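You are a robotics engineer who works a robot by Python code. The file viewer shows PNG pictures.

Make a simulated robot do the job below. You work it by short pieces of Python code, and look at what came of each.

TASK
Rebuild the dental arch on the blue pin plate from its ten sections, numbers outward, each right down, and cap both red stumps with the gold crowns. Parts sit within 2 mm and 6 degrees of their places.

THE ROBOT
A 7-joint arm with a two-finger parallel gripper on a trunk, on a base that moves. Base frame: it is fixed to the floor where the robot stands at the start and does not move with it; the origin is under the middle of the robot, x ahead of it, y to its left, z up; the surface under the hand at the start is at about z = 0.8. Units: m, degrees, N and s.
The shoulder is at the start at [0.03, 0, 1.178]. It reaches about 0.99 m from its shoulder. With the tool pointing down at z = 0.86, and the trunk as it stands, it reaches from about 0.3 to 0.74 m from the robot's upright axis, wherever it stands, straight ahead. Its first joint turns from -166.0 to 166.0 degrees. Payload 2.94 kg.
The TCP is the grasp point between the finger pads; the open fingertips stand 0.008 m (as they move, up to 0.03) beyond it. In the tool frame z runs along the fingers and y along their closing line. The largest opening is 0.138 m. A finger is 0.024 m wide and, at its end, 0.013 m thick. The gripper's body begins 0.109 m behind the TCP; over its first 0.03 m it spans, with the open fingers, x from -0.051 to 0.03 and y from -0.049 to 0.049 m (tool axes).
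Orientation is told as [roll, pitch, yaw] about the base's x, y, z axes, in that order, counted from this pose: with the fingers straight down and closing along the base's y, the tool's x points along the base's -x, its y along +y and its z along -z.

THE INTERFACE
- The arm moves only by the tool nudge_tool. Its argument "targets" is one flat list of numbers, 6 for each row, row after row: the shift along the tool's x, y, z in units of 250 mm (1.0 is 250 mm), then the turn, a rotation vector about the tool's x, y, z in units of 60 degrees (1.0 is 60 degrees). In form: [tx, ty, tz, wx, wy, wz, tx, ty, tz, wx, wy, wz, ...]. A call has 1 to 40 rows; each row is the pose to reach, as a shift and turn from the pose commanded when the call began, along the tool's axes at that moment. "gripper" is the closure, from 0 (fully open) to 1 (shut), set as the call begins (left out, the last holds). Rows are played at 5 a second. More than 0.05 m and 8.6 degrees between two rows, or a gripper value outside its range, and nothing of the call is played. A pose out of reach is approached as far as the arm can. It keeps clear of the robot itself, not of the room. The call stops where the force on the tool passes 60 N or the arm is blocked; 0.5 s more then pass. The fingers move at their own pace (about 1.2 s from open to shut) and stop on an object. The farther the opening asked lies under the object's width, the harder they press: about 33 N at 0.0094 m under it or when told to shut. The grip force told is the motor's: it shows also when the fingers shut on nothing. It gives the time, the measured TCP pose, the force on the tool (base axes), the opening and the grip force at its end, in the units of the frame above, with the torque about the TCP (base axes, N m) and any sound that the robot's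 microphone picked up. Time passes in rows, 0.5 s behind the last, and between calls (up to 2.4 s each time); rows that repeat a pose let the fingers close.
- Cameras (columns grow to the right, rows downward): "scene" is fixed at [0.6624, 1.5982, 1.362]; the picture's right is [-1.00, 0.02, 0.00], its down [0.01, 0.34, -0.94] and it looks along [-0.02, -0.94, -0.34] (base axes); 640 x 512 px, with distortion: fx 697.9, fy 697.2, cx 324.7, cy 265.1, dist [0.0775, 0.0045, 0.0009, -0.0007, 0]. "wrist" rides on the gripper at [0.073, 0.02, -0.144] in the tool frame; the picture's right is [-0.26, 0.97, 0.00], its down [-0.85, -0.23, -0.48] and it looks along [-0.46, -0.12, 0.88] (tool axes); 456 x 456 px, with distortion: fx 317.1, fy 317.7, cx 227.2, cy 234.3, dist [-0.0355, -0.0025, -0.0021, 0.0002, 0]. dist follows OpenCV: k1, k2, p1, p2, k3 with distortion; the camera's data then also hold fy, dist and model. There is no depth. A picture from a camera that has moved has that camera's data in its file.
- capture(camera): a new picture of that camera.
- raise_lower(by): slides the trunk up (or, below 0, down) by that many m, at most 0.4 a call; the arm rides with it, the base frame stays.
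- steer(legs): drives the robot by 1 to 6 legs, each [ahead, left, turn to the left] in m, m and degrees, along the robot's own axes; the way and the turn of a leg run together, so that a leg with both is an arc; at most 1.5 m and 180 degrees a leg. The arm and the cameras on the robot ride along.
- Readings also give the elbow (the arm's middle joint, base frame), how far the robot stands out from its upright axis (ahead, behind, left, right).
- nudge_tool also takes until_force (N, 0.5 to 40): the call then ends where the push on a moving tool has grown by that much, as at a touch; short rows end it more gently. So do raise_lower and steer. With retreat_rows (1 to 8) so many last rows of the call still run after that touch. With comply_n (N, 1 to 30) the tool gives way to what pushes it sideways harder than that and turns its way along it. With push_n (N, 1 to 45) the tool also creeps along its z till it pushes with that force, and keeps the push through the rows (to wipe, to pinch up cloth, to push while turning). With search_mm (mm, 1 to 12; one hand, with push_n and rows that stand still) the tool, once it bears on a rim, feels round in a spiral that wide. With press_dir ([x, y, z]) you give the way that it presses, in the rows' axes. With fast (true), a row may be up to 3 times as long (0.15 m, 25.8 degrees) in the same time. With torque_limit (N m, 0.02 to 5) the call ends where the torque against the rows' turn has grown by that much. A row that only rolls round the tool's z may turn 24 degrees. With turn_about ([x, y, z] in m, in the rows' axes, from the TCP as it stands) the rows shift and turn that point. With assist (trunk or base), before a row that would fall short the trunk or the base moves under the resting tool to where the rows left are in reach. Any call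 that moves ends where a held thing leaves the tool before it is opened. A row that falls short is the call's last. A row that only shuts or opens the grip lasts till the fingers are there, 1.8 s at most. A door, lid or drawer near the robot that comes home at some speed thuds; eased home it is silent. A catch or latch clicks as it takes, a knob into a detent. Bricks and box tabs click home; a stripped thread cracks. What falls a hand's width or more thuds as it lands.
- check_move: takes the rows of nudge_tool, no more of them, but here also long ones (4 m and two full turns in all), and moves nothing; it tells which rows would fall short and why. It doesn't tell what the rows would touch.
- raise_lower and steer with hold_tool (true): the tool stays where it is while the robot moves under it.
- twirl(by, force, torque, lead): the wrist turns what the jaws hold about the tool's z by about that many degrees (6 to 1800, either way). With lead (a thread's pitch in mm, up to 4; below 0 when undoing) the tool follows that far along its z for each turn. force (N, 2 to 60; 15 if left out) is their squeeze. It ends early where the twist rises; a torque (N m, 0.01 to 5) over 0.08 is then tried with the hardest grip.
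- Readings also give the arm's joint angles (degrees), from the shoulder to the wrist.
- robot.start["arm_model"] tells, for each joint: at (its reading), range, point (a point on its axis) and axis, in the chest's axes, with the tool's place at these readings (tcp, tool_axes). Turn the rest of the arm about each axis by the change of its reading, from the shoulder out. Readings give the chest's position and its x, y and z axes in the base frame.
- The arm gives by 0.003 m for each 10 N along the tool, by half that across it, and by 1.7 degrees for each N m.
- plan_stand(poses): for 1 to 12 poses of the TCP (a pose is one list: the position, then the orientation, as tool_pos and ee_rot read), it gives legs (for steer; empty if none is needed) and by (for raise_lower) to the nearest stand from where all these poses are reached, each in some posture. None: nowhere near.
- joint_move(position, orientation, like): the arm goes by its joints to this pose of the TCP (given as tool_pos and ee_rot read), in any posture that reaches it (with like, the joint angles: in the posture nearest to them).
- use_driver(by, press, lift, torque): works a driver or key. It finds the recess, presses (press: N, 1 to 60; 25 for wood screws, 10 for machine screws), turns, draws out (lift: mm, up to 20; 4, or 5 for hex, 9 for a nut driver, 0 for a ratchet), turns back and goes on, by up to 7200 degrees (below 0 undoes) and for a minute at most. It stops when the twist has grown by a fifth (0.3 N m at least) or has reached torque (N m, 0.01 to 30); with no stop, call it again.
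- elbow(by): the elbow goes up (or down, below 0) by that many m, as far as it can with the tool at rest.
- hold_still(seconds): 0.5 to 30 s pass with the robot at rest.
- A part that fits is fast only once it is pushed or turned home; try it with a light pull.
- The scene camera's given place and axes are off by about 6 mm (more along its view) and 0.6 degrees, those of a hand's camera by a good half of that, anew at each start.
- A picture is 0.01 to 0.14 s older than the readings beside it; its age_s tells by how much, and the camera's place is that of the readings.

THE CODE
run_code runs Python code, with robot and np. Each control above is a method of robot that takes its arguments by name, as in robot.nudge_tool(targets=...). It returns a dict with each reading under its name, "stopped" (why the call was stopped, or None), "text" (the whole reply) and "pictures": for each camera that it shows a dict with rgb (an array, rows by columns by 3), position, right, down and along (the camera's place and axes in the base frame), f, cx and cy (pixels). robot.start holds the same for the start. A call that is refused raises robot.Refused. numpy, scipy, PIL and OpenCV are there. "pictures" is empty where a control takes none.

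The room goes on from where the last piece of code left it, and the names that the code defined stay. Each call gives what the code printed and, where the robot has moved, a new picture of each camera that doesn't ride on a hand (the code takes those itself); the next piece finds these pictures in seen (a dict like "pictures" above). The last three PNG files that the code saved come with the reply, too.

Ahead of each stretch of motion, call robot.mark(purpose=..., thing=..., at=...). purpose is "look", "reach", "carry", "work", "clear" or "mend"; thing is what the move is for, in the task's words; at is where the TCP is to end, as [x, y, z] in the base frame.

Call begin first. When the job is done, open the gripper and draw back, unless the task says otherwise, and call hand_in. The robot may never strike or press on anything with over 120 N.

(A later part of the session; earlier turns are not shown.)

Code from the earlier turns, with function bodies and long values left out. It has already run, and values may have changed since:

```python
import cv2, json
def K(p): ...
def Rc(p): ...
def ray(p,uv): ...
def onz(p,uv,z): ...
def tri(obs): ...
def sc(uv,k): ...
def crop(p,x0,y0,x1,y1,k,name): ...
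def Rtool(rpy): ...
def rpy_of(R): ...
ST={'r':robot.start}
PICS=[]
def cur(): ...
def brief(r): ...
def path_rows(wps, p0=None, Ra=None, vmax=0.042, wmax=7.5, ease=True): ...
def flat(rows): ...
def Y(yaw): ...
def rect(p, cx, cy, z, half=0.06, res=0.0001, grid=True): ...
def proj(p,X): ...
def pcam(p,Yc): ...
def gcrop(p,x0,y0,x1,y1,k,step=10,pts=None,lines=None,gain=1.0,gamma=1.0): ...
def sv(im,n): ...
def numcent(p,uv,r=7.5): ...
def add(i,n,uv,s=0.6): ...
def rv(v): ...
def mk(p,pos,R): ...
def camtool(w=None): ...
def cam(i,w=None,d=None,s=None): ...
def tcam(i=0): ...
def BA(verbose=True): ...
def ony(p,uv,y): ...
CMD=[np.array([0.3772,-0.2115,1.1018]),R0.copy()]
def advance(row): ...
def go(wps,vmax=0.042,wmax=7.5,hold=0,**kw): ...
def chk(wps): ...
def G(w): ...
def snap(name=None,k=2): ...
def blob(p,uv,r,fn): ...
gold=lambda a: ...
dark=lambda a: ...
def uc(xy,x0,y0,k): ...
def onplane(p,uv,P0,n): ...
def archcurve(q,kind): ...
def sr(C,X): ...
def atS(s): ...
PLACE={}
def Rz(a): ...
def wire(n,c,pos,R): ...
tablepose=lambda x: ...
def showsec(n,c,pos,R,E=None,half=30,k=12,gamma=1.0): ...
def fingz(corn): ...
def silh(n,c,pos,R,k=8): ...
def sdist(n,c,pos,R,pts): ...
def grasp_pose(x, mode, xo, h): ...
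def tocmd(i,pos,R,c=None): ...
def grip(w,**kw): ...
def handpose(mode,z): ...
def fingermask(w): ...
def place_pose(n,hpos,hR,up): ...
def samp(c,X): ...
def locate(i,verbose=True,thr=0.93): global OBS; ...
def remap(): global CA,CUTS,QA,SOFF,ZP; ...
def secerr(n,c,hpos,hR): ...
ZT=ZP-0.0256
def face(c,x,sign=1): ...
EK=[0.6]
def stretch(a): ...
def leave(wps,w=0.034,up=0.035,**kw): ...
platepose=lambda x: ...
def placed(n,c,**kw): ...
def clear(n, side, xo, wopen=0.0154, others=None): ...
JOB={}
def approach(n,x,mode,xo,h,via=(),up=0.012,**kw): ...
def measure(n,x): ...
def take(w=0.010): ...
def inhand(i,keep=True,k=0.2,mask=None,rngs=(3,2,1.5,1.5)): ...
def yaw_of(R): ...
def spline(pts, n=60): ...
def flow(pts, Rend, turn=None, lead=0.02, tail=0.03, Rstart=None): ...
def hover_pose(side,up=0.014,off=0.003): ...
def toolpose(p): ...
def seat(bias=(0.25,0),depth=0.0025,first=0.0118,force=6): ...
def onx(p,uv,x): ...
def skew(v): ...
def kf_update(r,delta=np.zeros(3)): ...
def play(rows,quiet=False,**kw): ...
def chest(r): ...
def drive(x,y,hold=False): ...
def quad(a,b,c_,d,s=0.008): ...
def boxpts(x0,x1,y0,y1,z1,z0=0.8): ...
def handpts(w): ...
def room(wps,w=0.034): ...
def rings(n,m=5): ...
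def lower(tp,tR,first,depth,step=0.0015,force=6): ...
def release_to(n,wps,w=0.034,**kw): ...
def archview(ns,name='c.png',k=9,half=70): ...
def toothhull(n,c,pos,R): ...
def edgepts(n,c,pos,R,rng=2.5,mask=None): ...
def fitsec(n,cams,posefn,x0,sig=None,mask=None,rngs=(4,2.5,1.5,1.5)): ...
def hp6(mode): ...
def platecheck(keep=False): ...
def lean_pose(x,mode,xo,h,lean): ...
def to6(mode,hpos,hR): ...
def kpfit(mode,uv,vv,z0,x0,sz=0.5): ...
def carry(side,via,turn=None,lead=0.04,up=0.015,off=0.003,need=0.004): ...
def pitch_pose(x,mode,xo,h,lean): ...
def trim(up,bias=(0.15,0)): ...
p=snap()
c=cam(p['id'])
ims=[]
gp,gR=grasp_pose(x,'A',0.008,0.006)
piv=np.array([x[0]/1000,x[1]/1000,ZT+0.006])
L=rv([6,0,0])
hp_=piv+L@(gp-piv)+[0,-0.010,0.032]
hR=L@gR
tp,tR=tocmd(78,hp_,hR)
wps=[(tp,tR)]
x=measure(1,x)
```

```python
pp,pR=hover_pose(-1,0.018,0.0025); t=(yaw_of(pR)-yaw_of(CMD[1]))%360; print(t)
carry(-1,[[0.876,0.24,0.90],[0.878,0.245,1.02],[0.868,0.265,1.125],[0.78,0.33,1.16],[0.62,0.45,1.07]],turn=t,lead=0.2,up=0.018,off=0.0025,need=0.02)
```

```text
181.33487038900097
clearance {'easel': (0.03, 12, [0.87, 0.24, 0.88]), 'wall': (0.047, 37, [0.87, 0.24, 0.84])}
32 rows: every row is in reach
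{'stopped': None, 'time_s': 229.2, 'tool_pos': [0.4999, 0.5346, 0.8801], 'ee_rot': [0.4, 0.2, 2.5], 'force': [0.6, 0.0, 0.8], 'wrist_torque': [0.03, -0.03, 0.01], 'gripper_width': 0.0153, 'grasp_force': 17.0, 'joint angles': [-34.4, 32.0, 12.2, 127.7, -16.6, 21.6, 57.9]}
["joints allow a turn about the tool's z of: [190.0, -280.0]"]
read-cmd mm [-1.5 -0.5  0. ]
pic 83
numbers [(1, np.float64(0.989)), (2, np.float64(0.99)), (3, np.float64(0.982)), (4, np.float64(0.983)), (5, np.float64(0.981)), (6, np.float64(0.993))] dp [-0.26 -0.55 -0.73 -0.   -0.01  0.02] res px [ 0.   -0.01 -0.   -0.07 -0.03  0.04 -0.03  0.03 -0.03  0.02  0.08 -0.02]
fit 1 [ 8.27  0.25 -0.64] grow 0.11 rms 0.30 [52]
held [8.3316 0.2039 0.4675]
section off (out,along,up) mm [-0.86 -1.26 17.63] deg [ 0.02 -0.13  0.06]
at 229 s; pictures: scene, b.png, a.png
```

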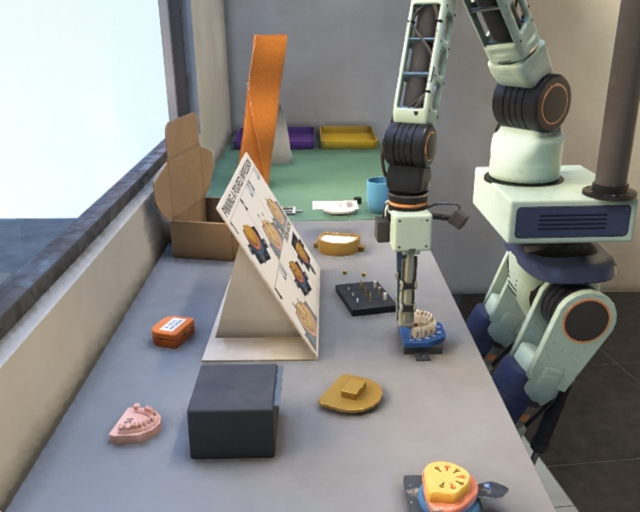

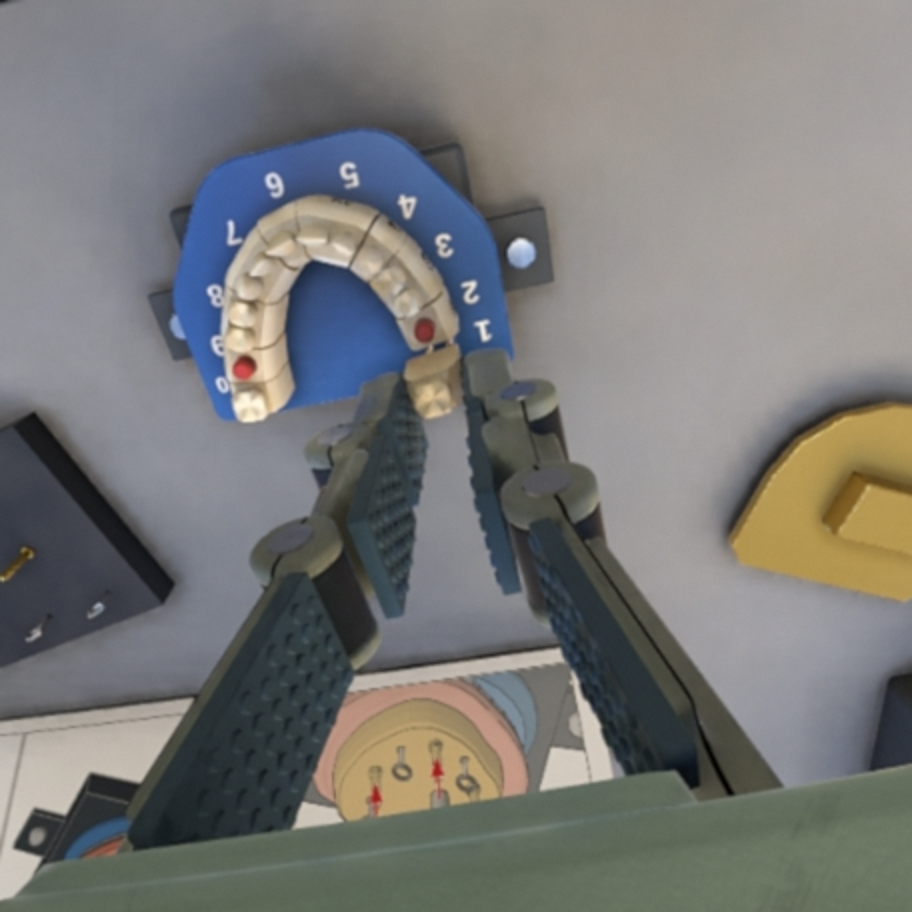

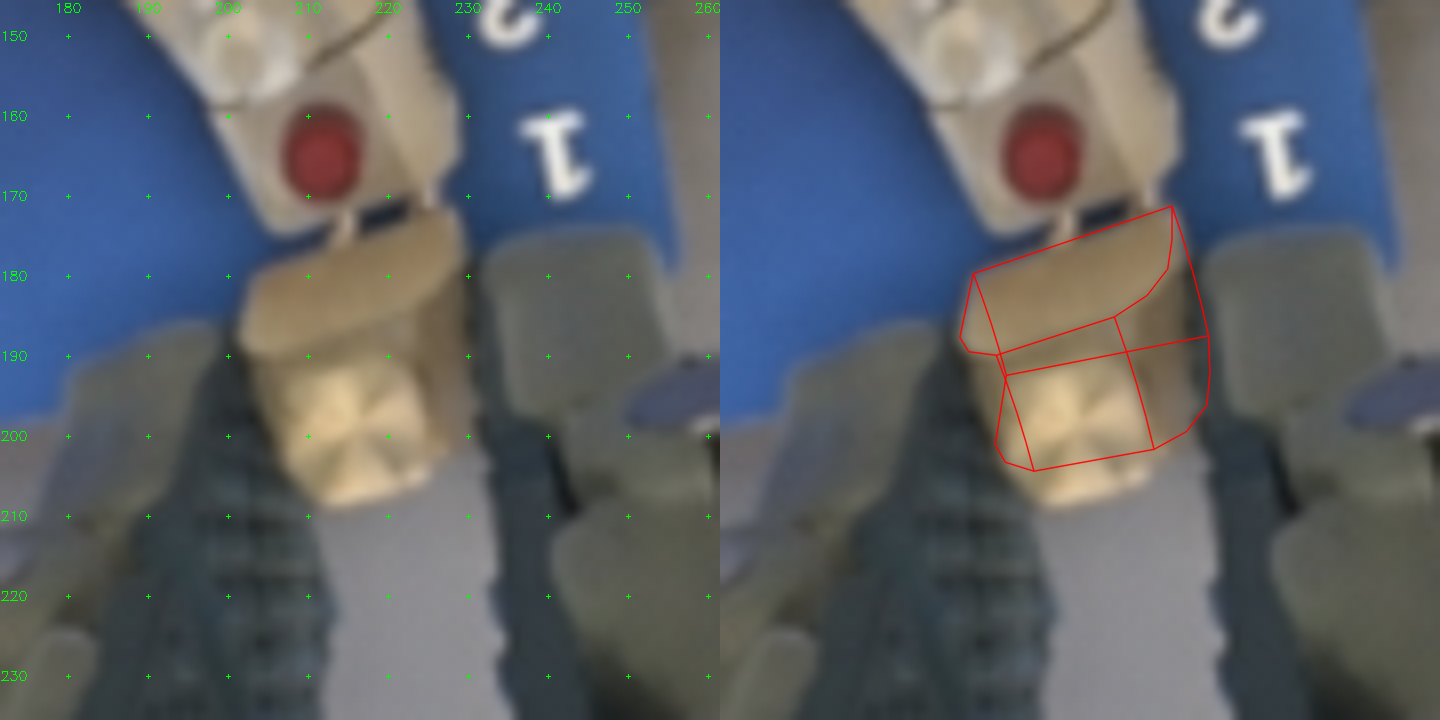

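```python
platecheck()
e=trim(0.011,bias=(0.15,0)); print(e)
ee=np.array(e[0] if isinstance(e,tuple) else e).ravel()
if np.abs(ee[:2]).max()<0.01: ee=ee*1000
if np.hypot(ee[0]-0.15,ee[1])<0.6:
    e=seat(bias=(0.15,0),first=0.0105,depth=0.002,force=5)
```

```text
pic 84
numbers [(1, np.float64(0.989)), (2, np.float64(0.99)), (3, np.float64(0.982)), (4, np.float64(0.983)), (5, np.float64(0.982)), (6, np.float64(0.993))] dp [-0.26 -0.55 -0.73 -0.   -0.01  0.01] res px [ 0.01 -0.01 -0.   -0.06 -0.03  0.04 -0.03  0.03 -0.03  0.02  0.08 -0.02]
fit 1 [ 8.27  0.25 -0.63] grow 0.10 rms 0.32 [52]
held [8.3316 0.2039 0.4675]
section off (out,along,up) mm [-0.87 -1.26 17.63] deg [ 0.02 -0.13  0.06]
pic 85
numbers [(1, np.float64(0.97)), (2, np.float64(0.986)), (3, np.float64(0.983)), (4, np.float64(0.979)), (5, np.float64(0.983)), (6, np.float64(0.988))] dp [-0.01 -0.79 -0.48  0.   -0.03  0.  ] res px [ 0.01  0.08 -0.01 -0.09 -0.04 -0.01 -0.06  0.03 -0.01 -0.02  0.09  0.01]
fit 1 [8.66 0.36 1.85] grow 0.15 rms 0.36 [37]
held [8.3316 0.2039 0.4675]
section off (out,along,up) mm [-0.29 -0.33 11.78] deg [ 0.05 -0.09 -0.  ]
(array([-0.2891, -0.3251, 11.7753]), array([ 0.053 , -0.0864, -0.0044]))
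[0.4996 0.5364 0.8622] [-0.1029 -0.017   2.4968]
{'stopped': "stopped in row 11: the force on the tool changed by as much as was asked; the commanded pose now lies on the row's line, as far along as the tool got", 'time_s': 233.0, 'tool_pos': [0.4989, 0.5366, 0.8619], 'ee_rot': [-0.2, -0.1, 2.5], 'force': [-1.2, 0.5, 0.2], 'wrist_torque': [0.0, 0.02, -0.01], 'gripper_width': 0.0153, 'grasp_force': 16.7, 'joint angles': [-37.3, 34.8, 9.8, 127.3, -17.8, 19.2, 59.9]}
["joints allow a turn about the tool's z of: [190.0, -280.0]", "stopped in row 11: the force on the tool changed by as much as was asked; the commanded pose now lies on the row's line, as far along as the tool got"]
read-cmd mm [0. 0. 0.]
rows 11
above seat mm -0.3
pic 86
numbers [(2, np.float64(0.969)), (3, np.float64(0.979)), (4, np.float64(0.979)), (5, np.float64(0.972)), (6, np.float64(0.985))] dp [-0.04 -0.71 -0.92 -0.   -0.02  0.01] res px [-0.07 -0.03 -0.   -0.02  0.01  0.02 -0.01 -0.    0.06  0.02]
fit 1 [9.28 0.23 2.88] grow 0.15 rms 0.49 [36]
held [8.3316 0.2039 0.4675]
section off (out,along,up) mm [ 0.33  0.03 -0.76] deg [-0.07  0.15  0.01]
at 233 s; pictures: scene, b.png, a.png
```

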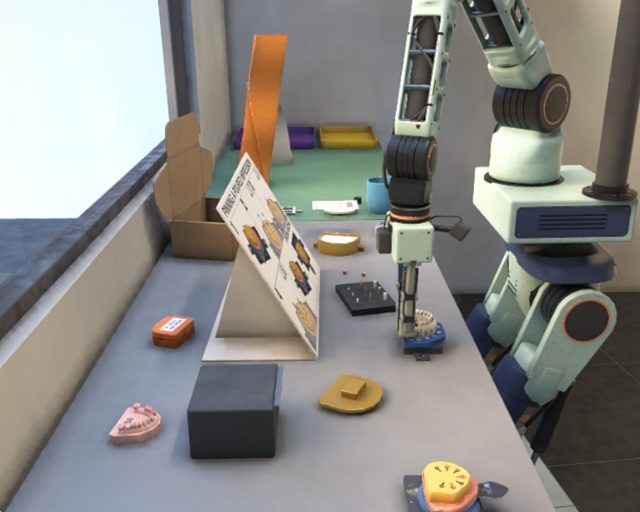

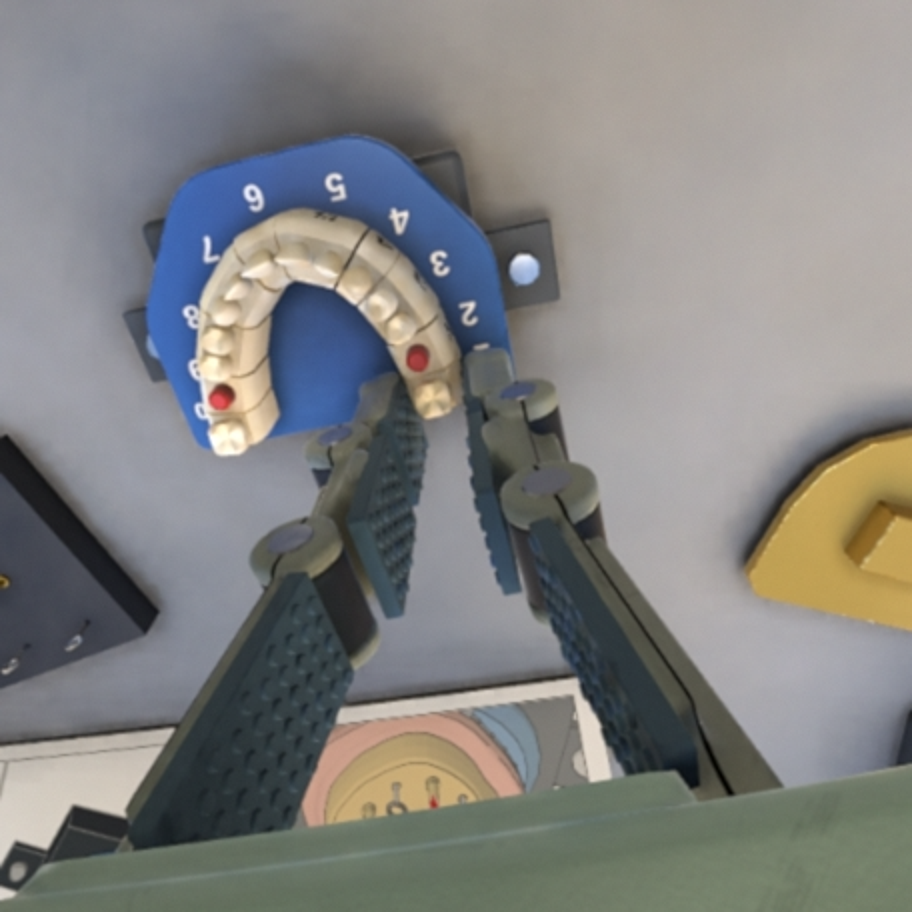

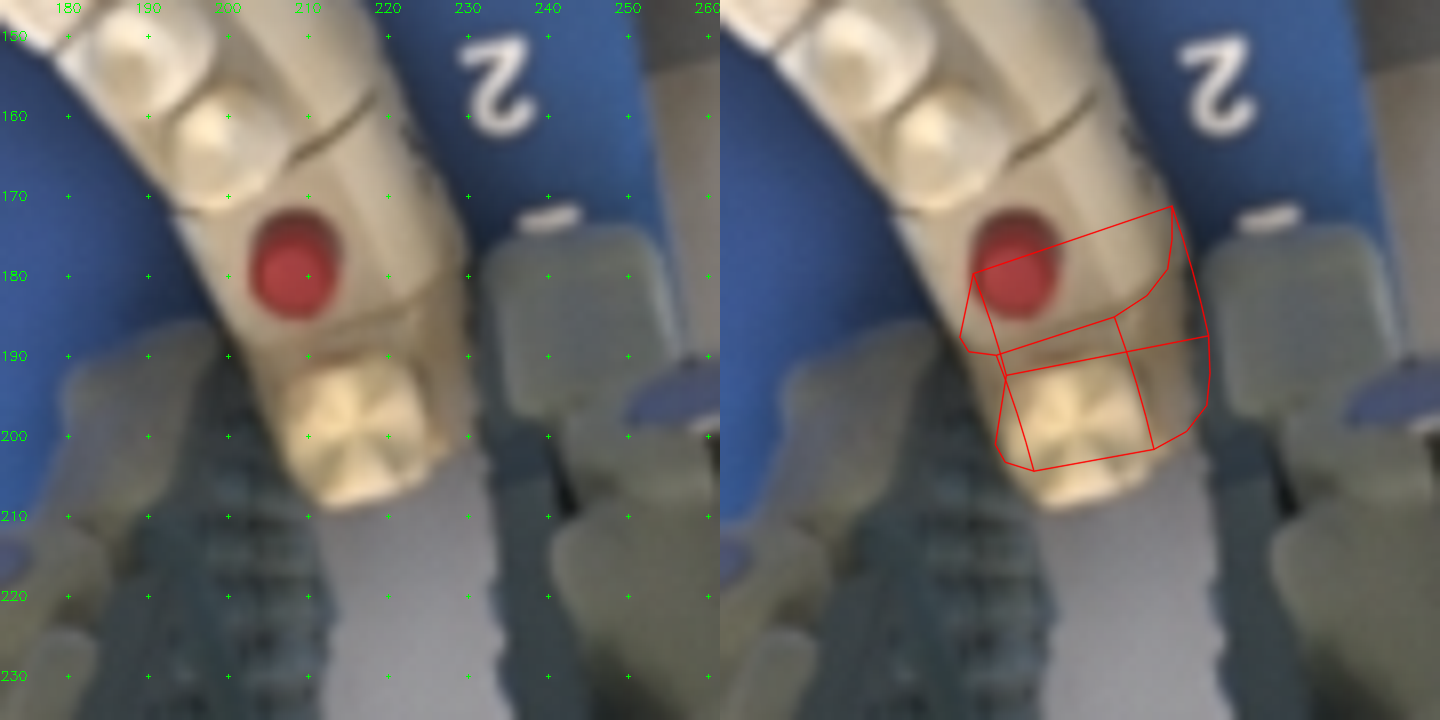

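```python
robot.mark(purpose='clear',thing='section 1',at=(CMD[0]+[0,0,0.04]).tolist())
r=leave([],w=0.028,up=0.04,quiet=True)
c=archview([1,2])
C0=[np.array([0.581,0.174,ZT+0.003]),np.array([0.541,0.188,ZT+0.003])]
tiles=[]
for X in C0:
    row=[]
    for i in range(len(PICS)):
        cc=cam(i); d=(X-np.array(cc['position']))@np.array(cc['along']); u=proj(cc,X)[0]
        if 0<d<0.36 and (14<u).all() and (u<442).all():
            u=u.round().astype(int); im=cc['rgb'][u[1]-14:u[1]+14,u[0]-14:u[0]+14].astype(int)
            g=((im[...,0]-im[...,2])>60).sum()
            v=np.array(cc['position'])-X
            if g>15:
                print(i,u,round(d,3),'elev',round(np.degrees(np.arctan2(v[2],np.hypot(*v[:2])))),'az',round(np.degrees(np.arctan2(v[1],v[0]))),g)
                t=cv2.resize(im.astype(np.uint8),None,fx=8,fy=8,interpolation=cv2.INTER_CUBIC); cv2.putText(t,str(i),(3,15),0,0.5,(0,255,0)); row.append(t)
    tiles+=row+[np.zeros((224,224,3),np.uint8)]*((-len(row))%6)
sv(np.vstack([np.hstack(tiles[i:i+6]) for i in range(0,len(tiles),6)]),'a.png')
```

```text
pic 87
numbers [(1, np.float64(0.992)), (2, np.float64(0.994)), (3, np.float64(0.987)), (4, np.float64(0.988)), (5, np.float64(0.986)), (6, np.float64(0.992))] dp [ 0.76 -0.54 -1.11 -0.01 -0.04  0.04] res px [-0.03 -0.07 -0.02 -0.04 -0.03  0.03 -0.01  0.02  0.01  0.01  0.07  0.04]
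4 [ 63 308] 0.273 elev 42 az 164 100
5 [ 41 215] 0.221 elev 51 az 175 148
6 [ 25 242] 0.197 elev 47 az 176 197
7 [ 25 242] 0.197 elev 46 az 176 191
14 [221  51] 0.19 elev 88 az -174 179
15 [108 146] 0.181 elev 66 az -82 206
16 [100 152] 0.17 elev 65 az -82 222
17 [100 152] 0.171 elev 65 az -82 235
59 [323 264] 0.233 elev 53 az 175 87
60 [330 286] 0.213 elev 49 az 175 28
61 [330 287] 0.213 elev 49 az 175 141
76 [338 271] 0.288 elev 51 az -152 73
4 [ 86 278] 0.258 elev 47 az 164 103
5 [ 92 196] 0.214 elev 59 az -180 148
6 [ 81 219] 0.19 elev 55 az -179 197
7 [ 80 219] 0.19 elev 55 az -178 188
14 [233 123] 0.21 elev 81 az -24 140
15 [124 213] 0.201 elev 60 az -61 166
16 [118 222] 0.191 elev 58 az -61 175
17 [118 222] 0.191 elev 58 az -61 185
59 [316 213] 0.213 elev 61 az -180 142
60 [324 233] 0.194 elev 57 az -180 161
61 [325 233] 0.193 elev 57 az 180 173
76 [360 232] 0.269 elev 54 az -141 88
at 235 s; pictures: scene, c.png, a.png
```

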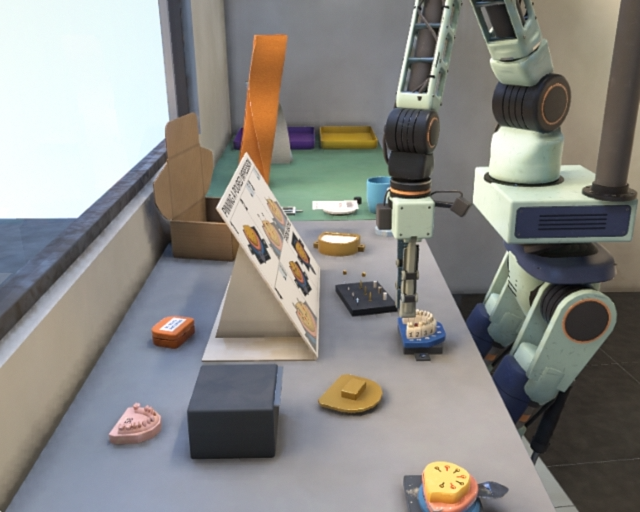

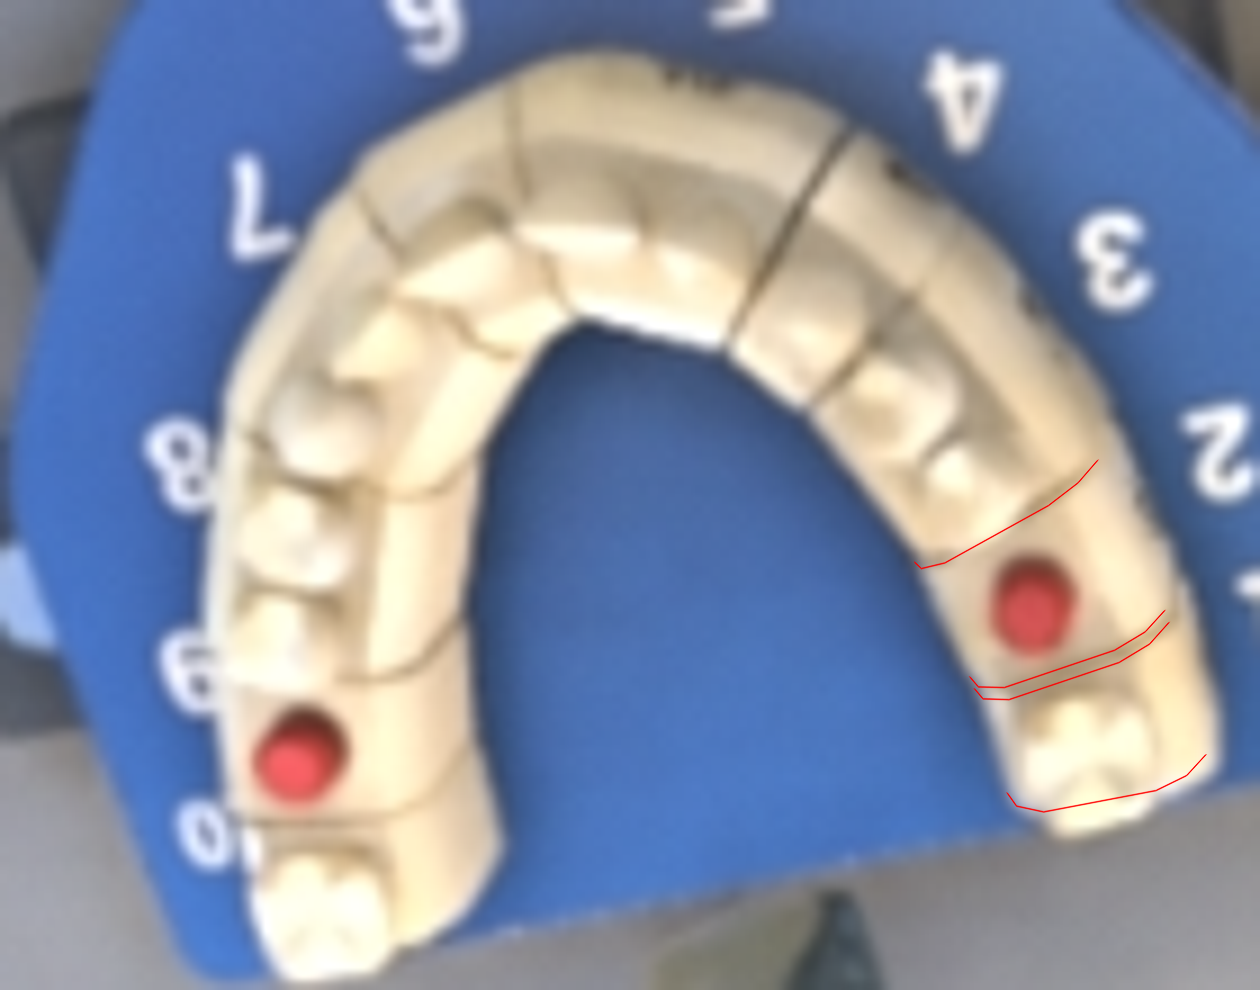

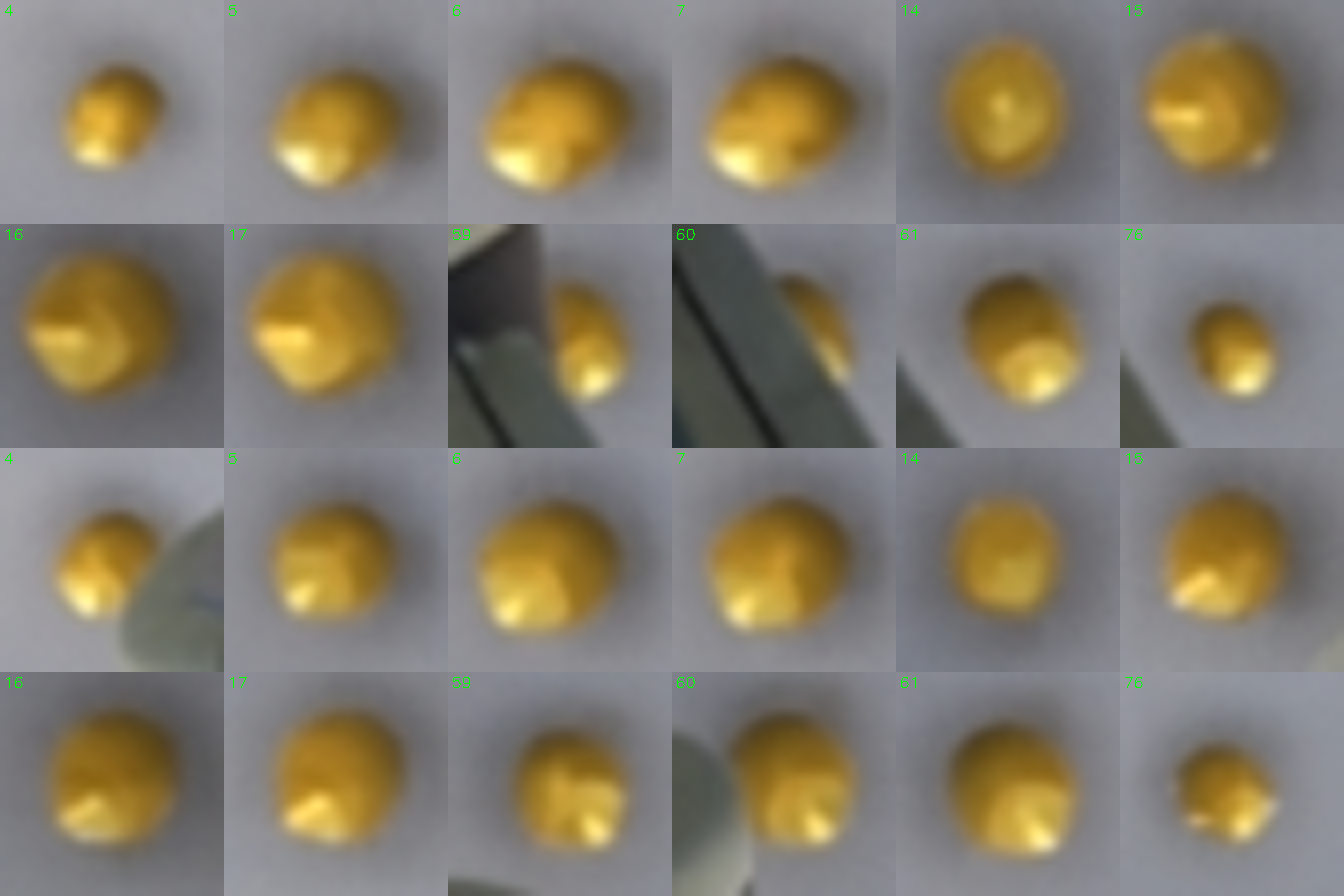

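```python
from scipy.optimize import least_squares
from scipy.ndimage import map_coordinates
goldf=lambda im:(im[...,0]-im[...,2])/(im.sum(-1)/3+20)
redf=lambda im:(im[...,0]-im[...,1])/(im.sum(-1)/3+20)
def contour(c,X,fn,rmm=5,n=48):
    u=proj(c,X)[0]; d=(np.array(X)-np.array(c['position']))@np.array(c['along']); r=rmm/1000*317/d
    im=c['rgb'].astype(float); F=fn(im); u=blob(c,u,r*1.5,fn); out=[]
    s=np.arange(0,r*2.2,0.1)
    for a in np.linspace(0,2*np.pi,n,endpoint=False):
        q=u+np.outer(s,[np.cos(a),np.sin(a)]); f=map_coordinates(F,[q[:,1],q[:,0]],order=1)
        col=np.stack([map_coordinates(im[...,k],[q[:,1],q[:,0]],order=1) for k in range(3)],1)
        hi=np.percentile(f[s<r],70); lo=np.median(f[s>r*1.6]); k=np.nonzero(f>(hi+lo)/2)[0]
        k=k[k<len(s)-25]
        if not len(k): continue
        k=k[-1]
        for it in range(2):
            A=col[max(k-18,0)]; B=col[min(k+18,len(s)-1)]; ch=lambda v:v-v.mean(-1,keepdims=True)*0.8
            t=(ch(col)-ch(B))@(ch(A)-ch(B))/((ch(A)-ch(B))@(ch(A)-ch(B))+1e-6); j=np.arange(max(k-18,0),min(k+18,len(s)-1)); k=j[np.argmin(np.abs(t[j]-0.5))]
        out.append(q[k])
    return np.array(out)
def revpts(ctr,prof,R=np.eye(3),m=48):
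    a=np.linspace(0,2*np.pi,m,endpoint=False)
    return np.vstack([np.c_[r*np.cos(a),r*np.sin(a),np.full(m,z)] for r,z in prof])/1000@R.T+ctr
def hull(c,ctr,prof,R=np.eye(3)):
    from scipy.spatial import ConvexHull
    U=proj(c,revpts(ctr,prof,R)); h=ConvexHull(U); return U[np.r_[h.vertices,h.vertices[0]]],h.equations
def sres(c,ctr,prof,E,R=np.eye(3)):
    eq=hull(c,ctr,prof,R)[1]; return (E@eq[:,:2].T+eq[:,2]).max(1)
tiles=[]; CR=[]
for X,ids in zip(C0,([4,5,6,14,15,16,61,76],[5,6,14,15,16,59,61,76])):
    cs_=[cam(i) for i in ids]; Es=[contour(c,X,goldf) for c in cs_]
    pr=lambda q:[(q[0],0),(q[1],q[4]*0.3),(q[2],q[4]*0.7),(q[3],q[4])]
    def f(q):
        return np.concatenate([sres(c,np.r_[X[:2]+q[5+2*j:7+2*j]/1000,ZT],pr(q),E) for j,(c,E) in enumerate(zip(cs_,Es))])
    s=least_squares(f,np.r_[4.4,4.6,4.1,2.5,7,np.zeros(2*len(ids))],loss='soft_l1',f_scale=0.3); q=s.x
    print(q[:5].round(2),'rms',np.sqrt(np.mean(s.fun**2)).round(2)); print((X[:2]*1000+q[5:].reshape(-1,2)).round(1).tolist()); CR.append(pr(q))
    for j,(c,E) in enumerate(zip(cs_,Es)):
        u=E.mean(0).round().astype(int); tiles.append(gcrop(c,u[0]-14,u[1]-14,u[0]+14,u[1]+14,11,step=0,pts=E[::2],lines=[hull(c,np.r_[X[:2]+q[5+2*j:7+2*j]/1000,ZT],pr(q))[0]]))
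sv(np.vstack([np.hstack(tiles[i:i+4]) for i in range(0,len(tiles),4)]),'a.png')
# stumps
import io,contextlib
def quiet(f,*a,**k):
    with contextlib.redirect_stdout(io.StringIO()): return f(*a,**k)
STUMP={}; tiles=[]
for n,ids in ((2,[74,75,84,85,86,87]),(9,[72,74,75,84,86,87])):
    X=PLACE[n][0]+[0,0,0.0191]; cs_=[quiet(locate,i) for i in ids]; Es=[contour(c,X+[0,0,0.002],redf,rmm=3) for c in cs_]
    f=lambda q:np.concatenate([sres(c,X+np.r_[q[3:5],0]/1000,[(q[0],0),(q[1],q[2])],E) for c,E in zip(cs_,Es)])
    s=least_squares(f,[3,2.3,4.5,0,0],loss='soft_l1',f_scale=0.3); q=s.x; STUMP[n]=X+np.r_[q[3:5],0]/1000
    print(n,q.round(2),'rms',np.sqrt(np.mean(s.fun**2)).round(2),STUMP[n],'local',(Rz(-PLACE[n][1])@np.r_[q[3:5],0]).round(2))
    for c,E in zip(cs_,Es):
        u=E.mean(0).round().astype(int); tiles.append(gcrop(c,u[0]-10,u[1]-10,u[0]+10,u[1]+10,11,step=0,pts=E[::2],lines=[hull(c,STUMP[n],[(q[0],0),(q[1],q[2])])[0]]))
sv(np.vstack([np.hstack(tiles[i:i+6]) for i in range(0,len(tiles),6)]),'b.png')
```

```text
[3.43 4.04 4.27 3.88 6.35] rms 0.23
[[580.9, 174.2], [581.3, 174.5], [581.7, 174.1], [581.7, 174.4], [582.2, 174.5], [582.4, 174.1], [581.0, 174.8], [581.9, 173.6]]
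[3.54 4.2  4.23 3.34 7.06] rms 0.16
[[541.2, 187.9], [541.5, 187.6], [541.7, 188.0], [542.0, 188.1], [542.1, 187.6], [541.3, 188.0], [541.0, 188.2], [541.8, 187.0]]
2 [ 2.47  2.63  4.2  -0.14 -0.12] rms 0.43 [0.4806 0.5338 0.8439] local [-0.09  0.16  0.  ]
9 [ 2.58  2.66  4.64 -0.44  0.74] rms 0.21 [0.4798 0.4819 0.8439] local [-0.62 -0.6   0.  ]
at 235 s; pictures: a.png, b.png
```

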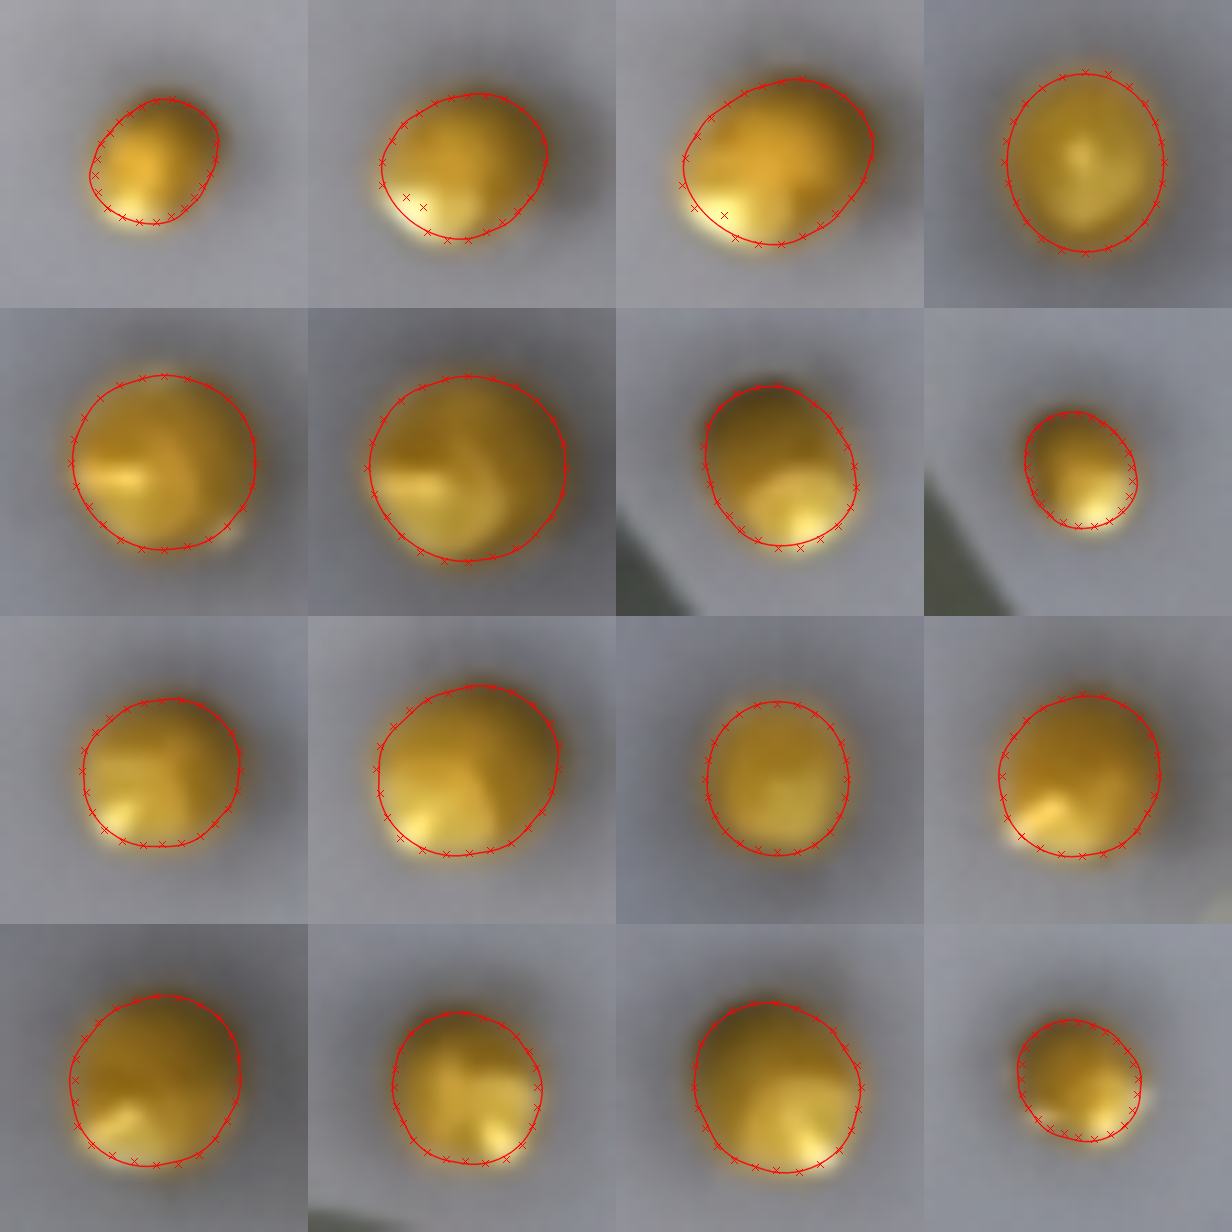

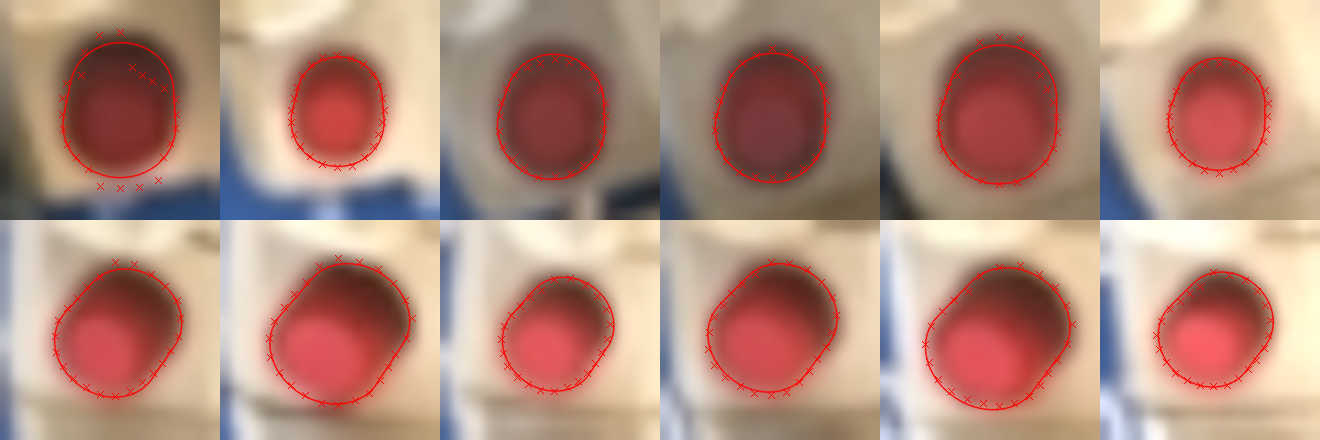

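```python
def rect(c,o,ex,ey,xr,yr,res=0.05,gain=1):
    a,b=np.meshgrid(np.arange(*xr,res),np.arange(*yr,res))
    uv=proj(c,np.array(o)+(np.outer(a.ravel(),ex)+np.outer(b.ravel(),ey))/1000).reshape(*a.shape,2).astype(np.float32)
    return np.clip(cv2.remap(c['rgb'],uv[...,0],uv[...,1],cv2.INTER_CUBIC)*float(gain),0,255).astype(np.uint8)
T=[]
for i in (76,77,80):
    w=PICS[i]['w']; im=rect(tcam(i),[0,-w/2,0],[1,0,0],[0,0,1],(-20,20),(-40,45),res=0.1,gain=1.8)
    f=lambda x,z:(int((x+20)*10),int((z+40)*10))
    cv2.polylines(im,[np.array([f(-12,-31),f(-12,31),f(12,31),f(12,-31)])],False,(255,0,0),1); T.append(im)
sv(np.hstack(T),'a.png')
T=[]
for X,ids in zip(([0.5817,0.1743],[0.5416,0.1879]),([14,15,17,61,6],[14,15,17,61,6])):
    T.append(np.hstack([rect(cam(i),X+[ZT+0.007],[1,0,0],[0,-1,0],(-7,7),(-7,7)) for i in ids]))
sv(np.vstack(T),'b.png')
def contour_l(c,X,ch,rmm,fn,n=48):
    u=proj(c,X)[0]; d=(np.array(X)-np.array(c['position']))@np.array(c['along']); r=rmm/1000*317/d
    F=ch(c['rgb'].astype(float)); u=blob(c,u,r*1.5,fn); out=[]; s=np.arange(r*0.6,r*1.7,0.05)
    for a in np.linspace(0,2*np.pi,n,endpoint=False):
        q=u+np.outer(s,[np.cos(a),np.sin(a)]); f=map_coordinates(F,[q[:,1],q[:,0]],order=3); g=np.gradient(f); k=g.argmax()
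        w=np.clip(g-0.6*g[k],0,None)*(np.abs(s-s[k])<1.5); out.append((w@q)/w.sum())
    return np.array(out)
lum=lambda im:im@[0.3,0.59,0.11]
tiles=[]
for n in (2,9):
    X=PLACE[n][0]+[0,0,0.0191]; cs_=[];Es=[];ids=[]
    for i in range(20 if n==9 else 74,len(PICS)):
        cc=cam(i); d=(X-np.array(cc['position']))@np.array(cc['along']); u=proj(cc,X)[0]
        if not(0<d<0.27 and (14<u).all() and (u<442).all()): continue
        u=u.round().astype(int); im=cc['rgb'][u[1]-9:u[1]+9,u[0]-9:u[0]+9].astype(float)
        if (redf(im)>0.45).sum()*(d/0.317)**2<18: continue
        try: c=quiet(locate,i)
        except Exception: continue
        cs_.append(c); ids.append(i); Es.append(contour_l(c,X+[0,0,0.002],lum,3,redf))
    f=lambda q:np.concatenate([sres(c,X+q[3:6]/1000,[(q[0],0),(q[1],q[2])],E) for c,E in zip(cs_,Es)]+[[q[5]*(3 if n==2 else 0.1)]])
    s=least_squares(f,[3,2.3,4.5,0,0,0],loss='soft_l1',f_scale=0.3); q=s.x; STUMP[n]=X+q[3:6]/1000
    print(n,ids,[round(np.degrees(np.arctan2(*(np.array(c['position'])-X)[1::-1]))) for c in cs_]); print(q.round(2),'rms',np.sqrt(np.mean(s.fun**2)).round(2),(STUMP[n]*1000).round(2),'local',(Rz(-PLACE[n][1])@q[3:6]).round(2))
    row=[]
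    for c,E in list(zip(cs_,Es))[::max(1,len(ids)//6)][:6]:
        u=E.mean(0).round().astype(int); row.append(gcrop(c,u[0]-10,u[1]-10,u[0]+10,u[1]+10,11,step=0,pts=E[::2],lines=[hull(c,STUMP[n],[(q[0],0),(q[1],q[2])])[0]]))
    tiles.append(np.hstack(row+[row[0]*0]*(6-len(row))))
sv(np.vstack(tiles),'c.png')
```

```text
2 [74, 75, 83, 84, 85, 86, 87] [172, 172, 158, 158, 158, 157, 156]
[ 2.88  2.71  4.67 -0.09 -0.16 -0.75] rms 0.21 [480.69 533.73 843.13] local [-0.13  0.12 -0.75]
9 [20, 25, 26, 27, 33, 39, 40, 41, 45, 46, 47, 52, 53, 54, 55, 56, 57, 58, 62, 63, 64, 65, 66, 71, 72, 73, 74, 75, 83, 84, 85, 86, 87] [135, 151, 153, 154, 123, -136, -132, -132, -169, -165, -166, 168, 169, 170, 170, 170, 170, 170, 146, 149, 149, 149, 149, 134, 134, 135, 135, 135, 123, 123, 123, 123, 122]
[ 2.95  2.54  5.39 -0.05  0.15 -0.98] rms 0.65 [480.15 481.28 842.89] local [-0.13 -0.09 -0.98]
at 235 s; pictures: a.png, b.png, c.png
```

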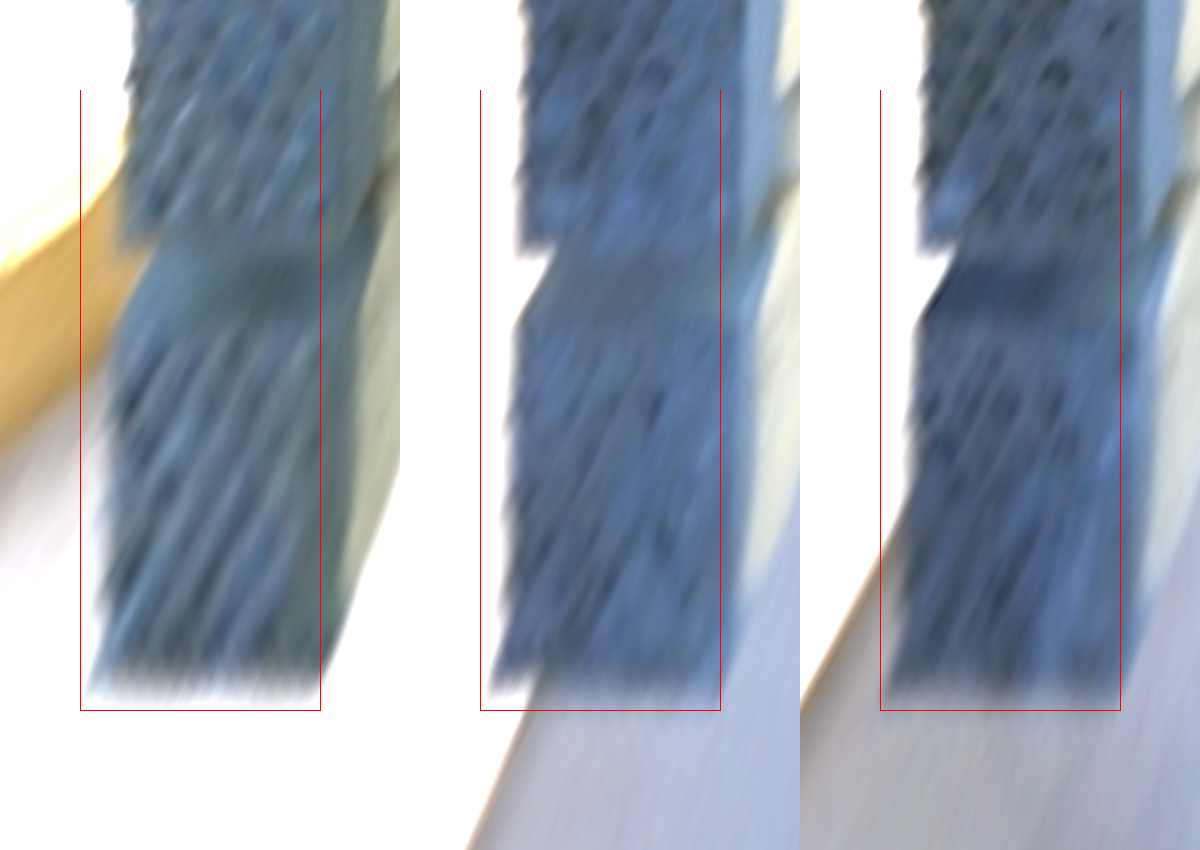

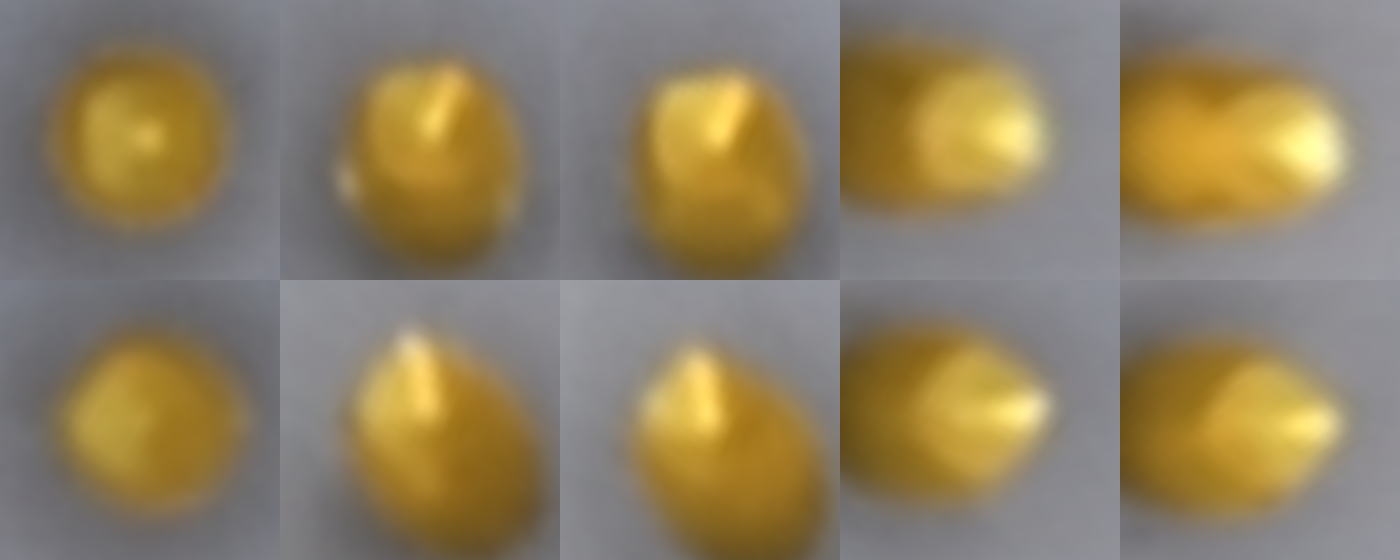

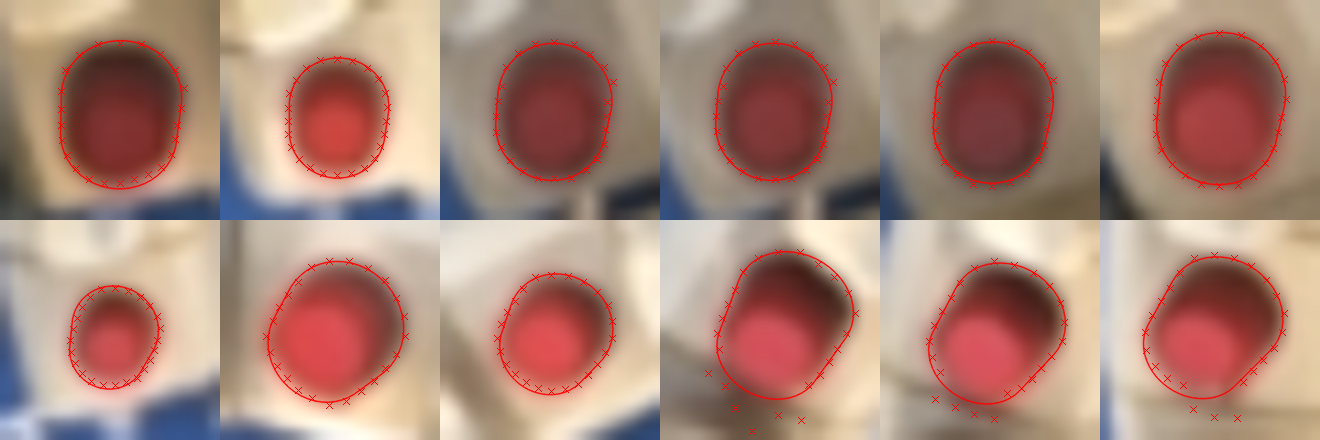

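```python
KC=np.array([-0.012,0,0.0308])
def crownR(yaw,pitch=26):
    R=Y(yaw); return rv(pitch*R[:,1])@R
def crown_grasp(Cb,yaw,a=0.0013,g=0.0006):
    R=crownR(yaw); return np.array(Cb)-a*Y(yaw)[:,0]+[0,0,g]-R@KC,R
PROF=[(3.5,0),(4.15,2.1),(4.25,4.7),(3.4,7.0)]
def crownfit(c,X,fixz=True):
    E=contour(c,np.array(X)+[0,0,0.004],goldf)
    s=least_squares(lambda q:sres(c,np.array(X)+[q[0]/1000,q[1]/1000,0],PROF,E)-q[2],[0,0,0],loss='soft_l1',f_scale=0.3)
    Xc=np.array(X)+[s.x[0]/1000,s.x[1]/1000,0]; u=E.mean(0).round().astype(int)
    print('crown',(Xc*1000).round(2),'grow',s.x[2].round(2),'rms',np.sqrt(np.mean(s.fun**2)).round(2),'in tool',(c['tR'].T@(Xc-c['tp'])*1000).round(2))
    b=(u[0]-28,u[1]-28,u[0]+28,u[1]+28)
    return Xc,np.hstack([gcrop(c,*b,12),gcrop(c,*b,12,step=0,pts=E[::2],lines=[hull(c,Xc,PROF)[0]])])
CJ=dict(X=np.array([0.5417,0.1877,ZT]),yaw=-40,n=2)
gp,gR=crown_grasp(CJ['X'],CJ['yaw']); print(gp,gR.round(2),'corner z',(gp+gR@KC)[2],(gp+gR@(KC*[-1,1,1]))[2],'camera',gp+gR@[0.073,0.02,-0.144])
hv=gp+[0,0,0.013]
wps=flow([[0.515,0.40,0.905],[0.54,0.25,0.895],hv+[0,0.006,0.02],hv],gR,lead=0.01,tail=0.02)
if (gp+gR@KC)[2]<(gp+gR@(KC*[-1,1,1]))[2] and room(wps,0.028)>0.015 and 'every row' in chk(wps)['text']:
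    robot.mark(purpose='reach',thing='gold crown',at=gp.tolist())
    go(wps,gripper=G(0.022)); p=snap('b.png'); X,im=crownfit(cam(p['id']),CJ['X']); sv(im,'a.png')
```

```text
[0.5448 0.1851 0.8327] [[-0.69  0.64 -0.34]
 [ 0.58  0.77  0.28]
 [ 0.44  0.   -0.9 ]] corner z 0.7997755038583899 0.8102964113813278 camera [0.5557 0.202  0.9941]
clearance {'block': (0.018, 2, [0.54, 0.21, 0.88]), 'easel': (0.048, 16, [0.54, 0.19, 0.85])}
11 rows: every row is in reach
{'stopped': None, 'time_s': 237.4, 'tool_pos': [0.5449, 0.1856, 0.8441], 'ee_rot': [0.1, 26.1, -40.0], 'force': [-0.5, -0.1, 0.4], 'wrist_torque': [-0.03, 0.0, -0.02], 'gripper_width': 0.0218, 'grasp_force': 0.0, 'joint angles': [29.5, 45.3, 8.7, 115.5, 2.4, 44.4, 16.0]}
["joints allow a turn about the tool's z of: [210.0, -240.0]"]
read-cmd mm [ 0.1  0.4 -1. ]
pic 88
crown [541.46 188.99 799.18] grow -0.02 rms 0.18 in tool [-15.48   0.65  42.94]
at 237 s; pictures: scene, b.png, a.png
```

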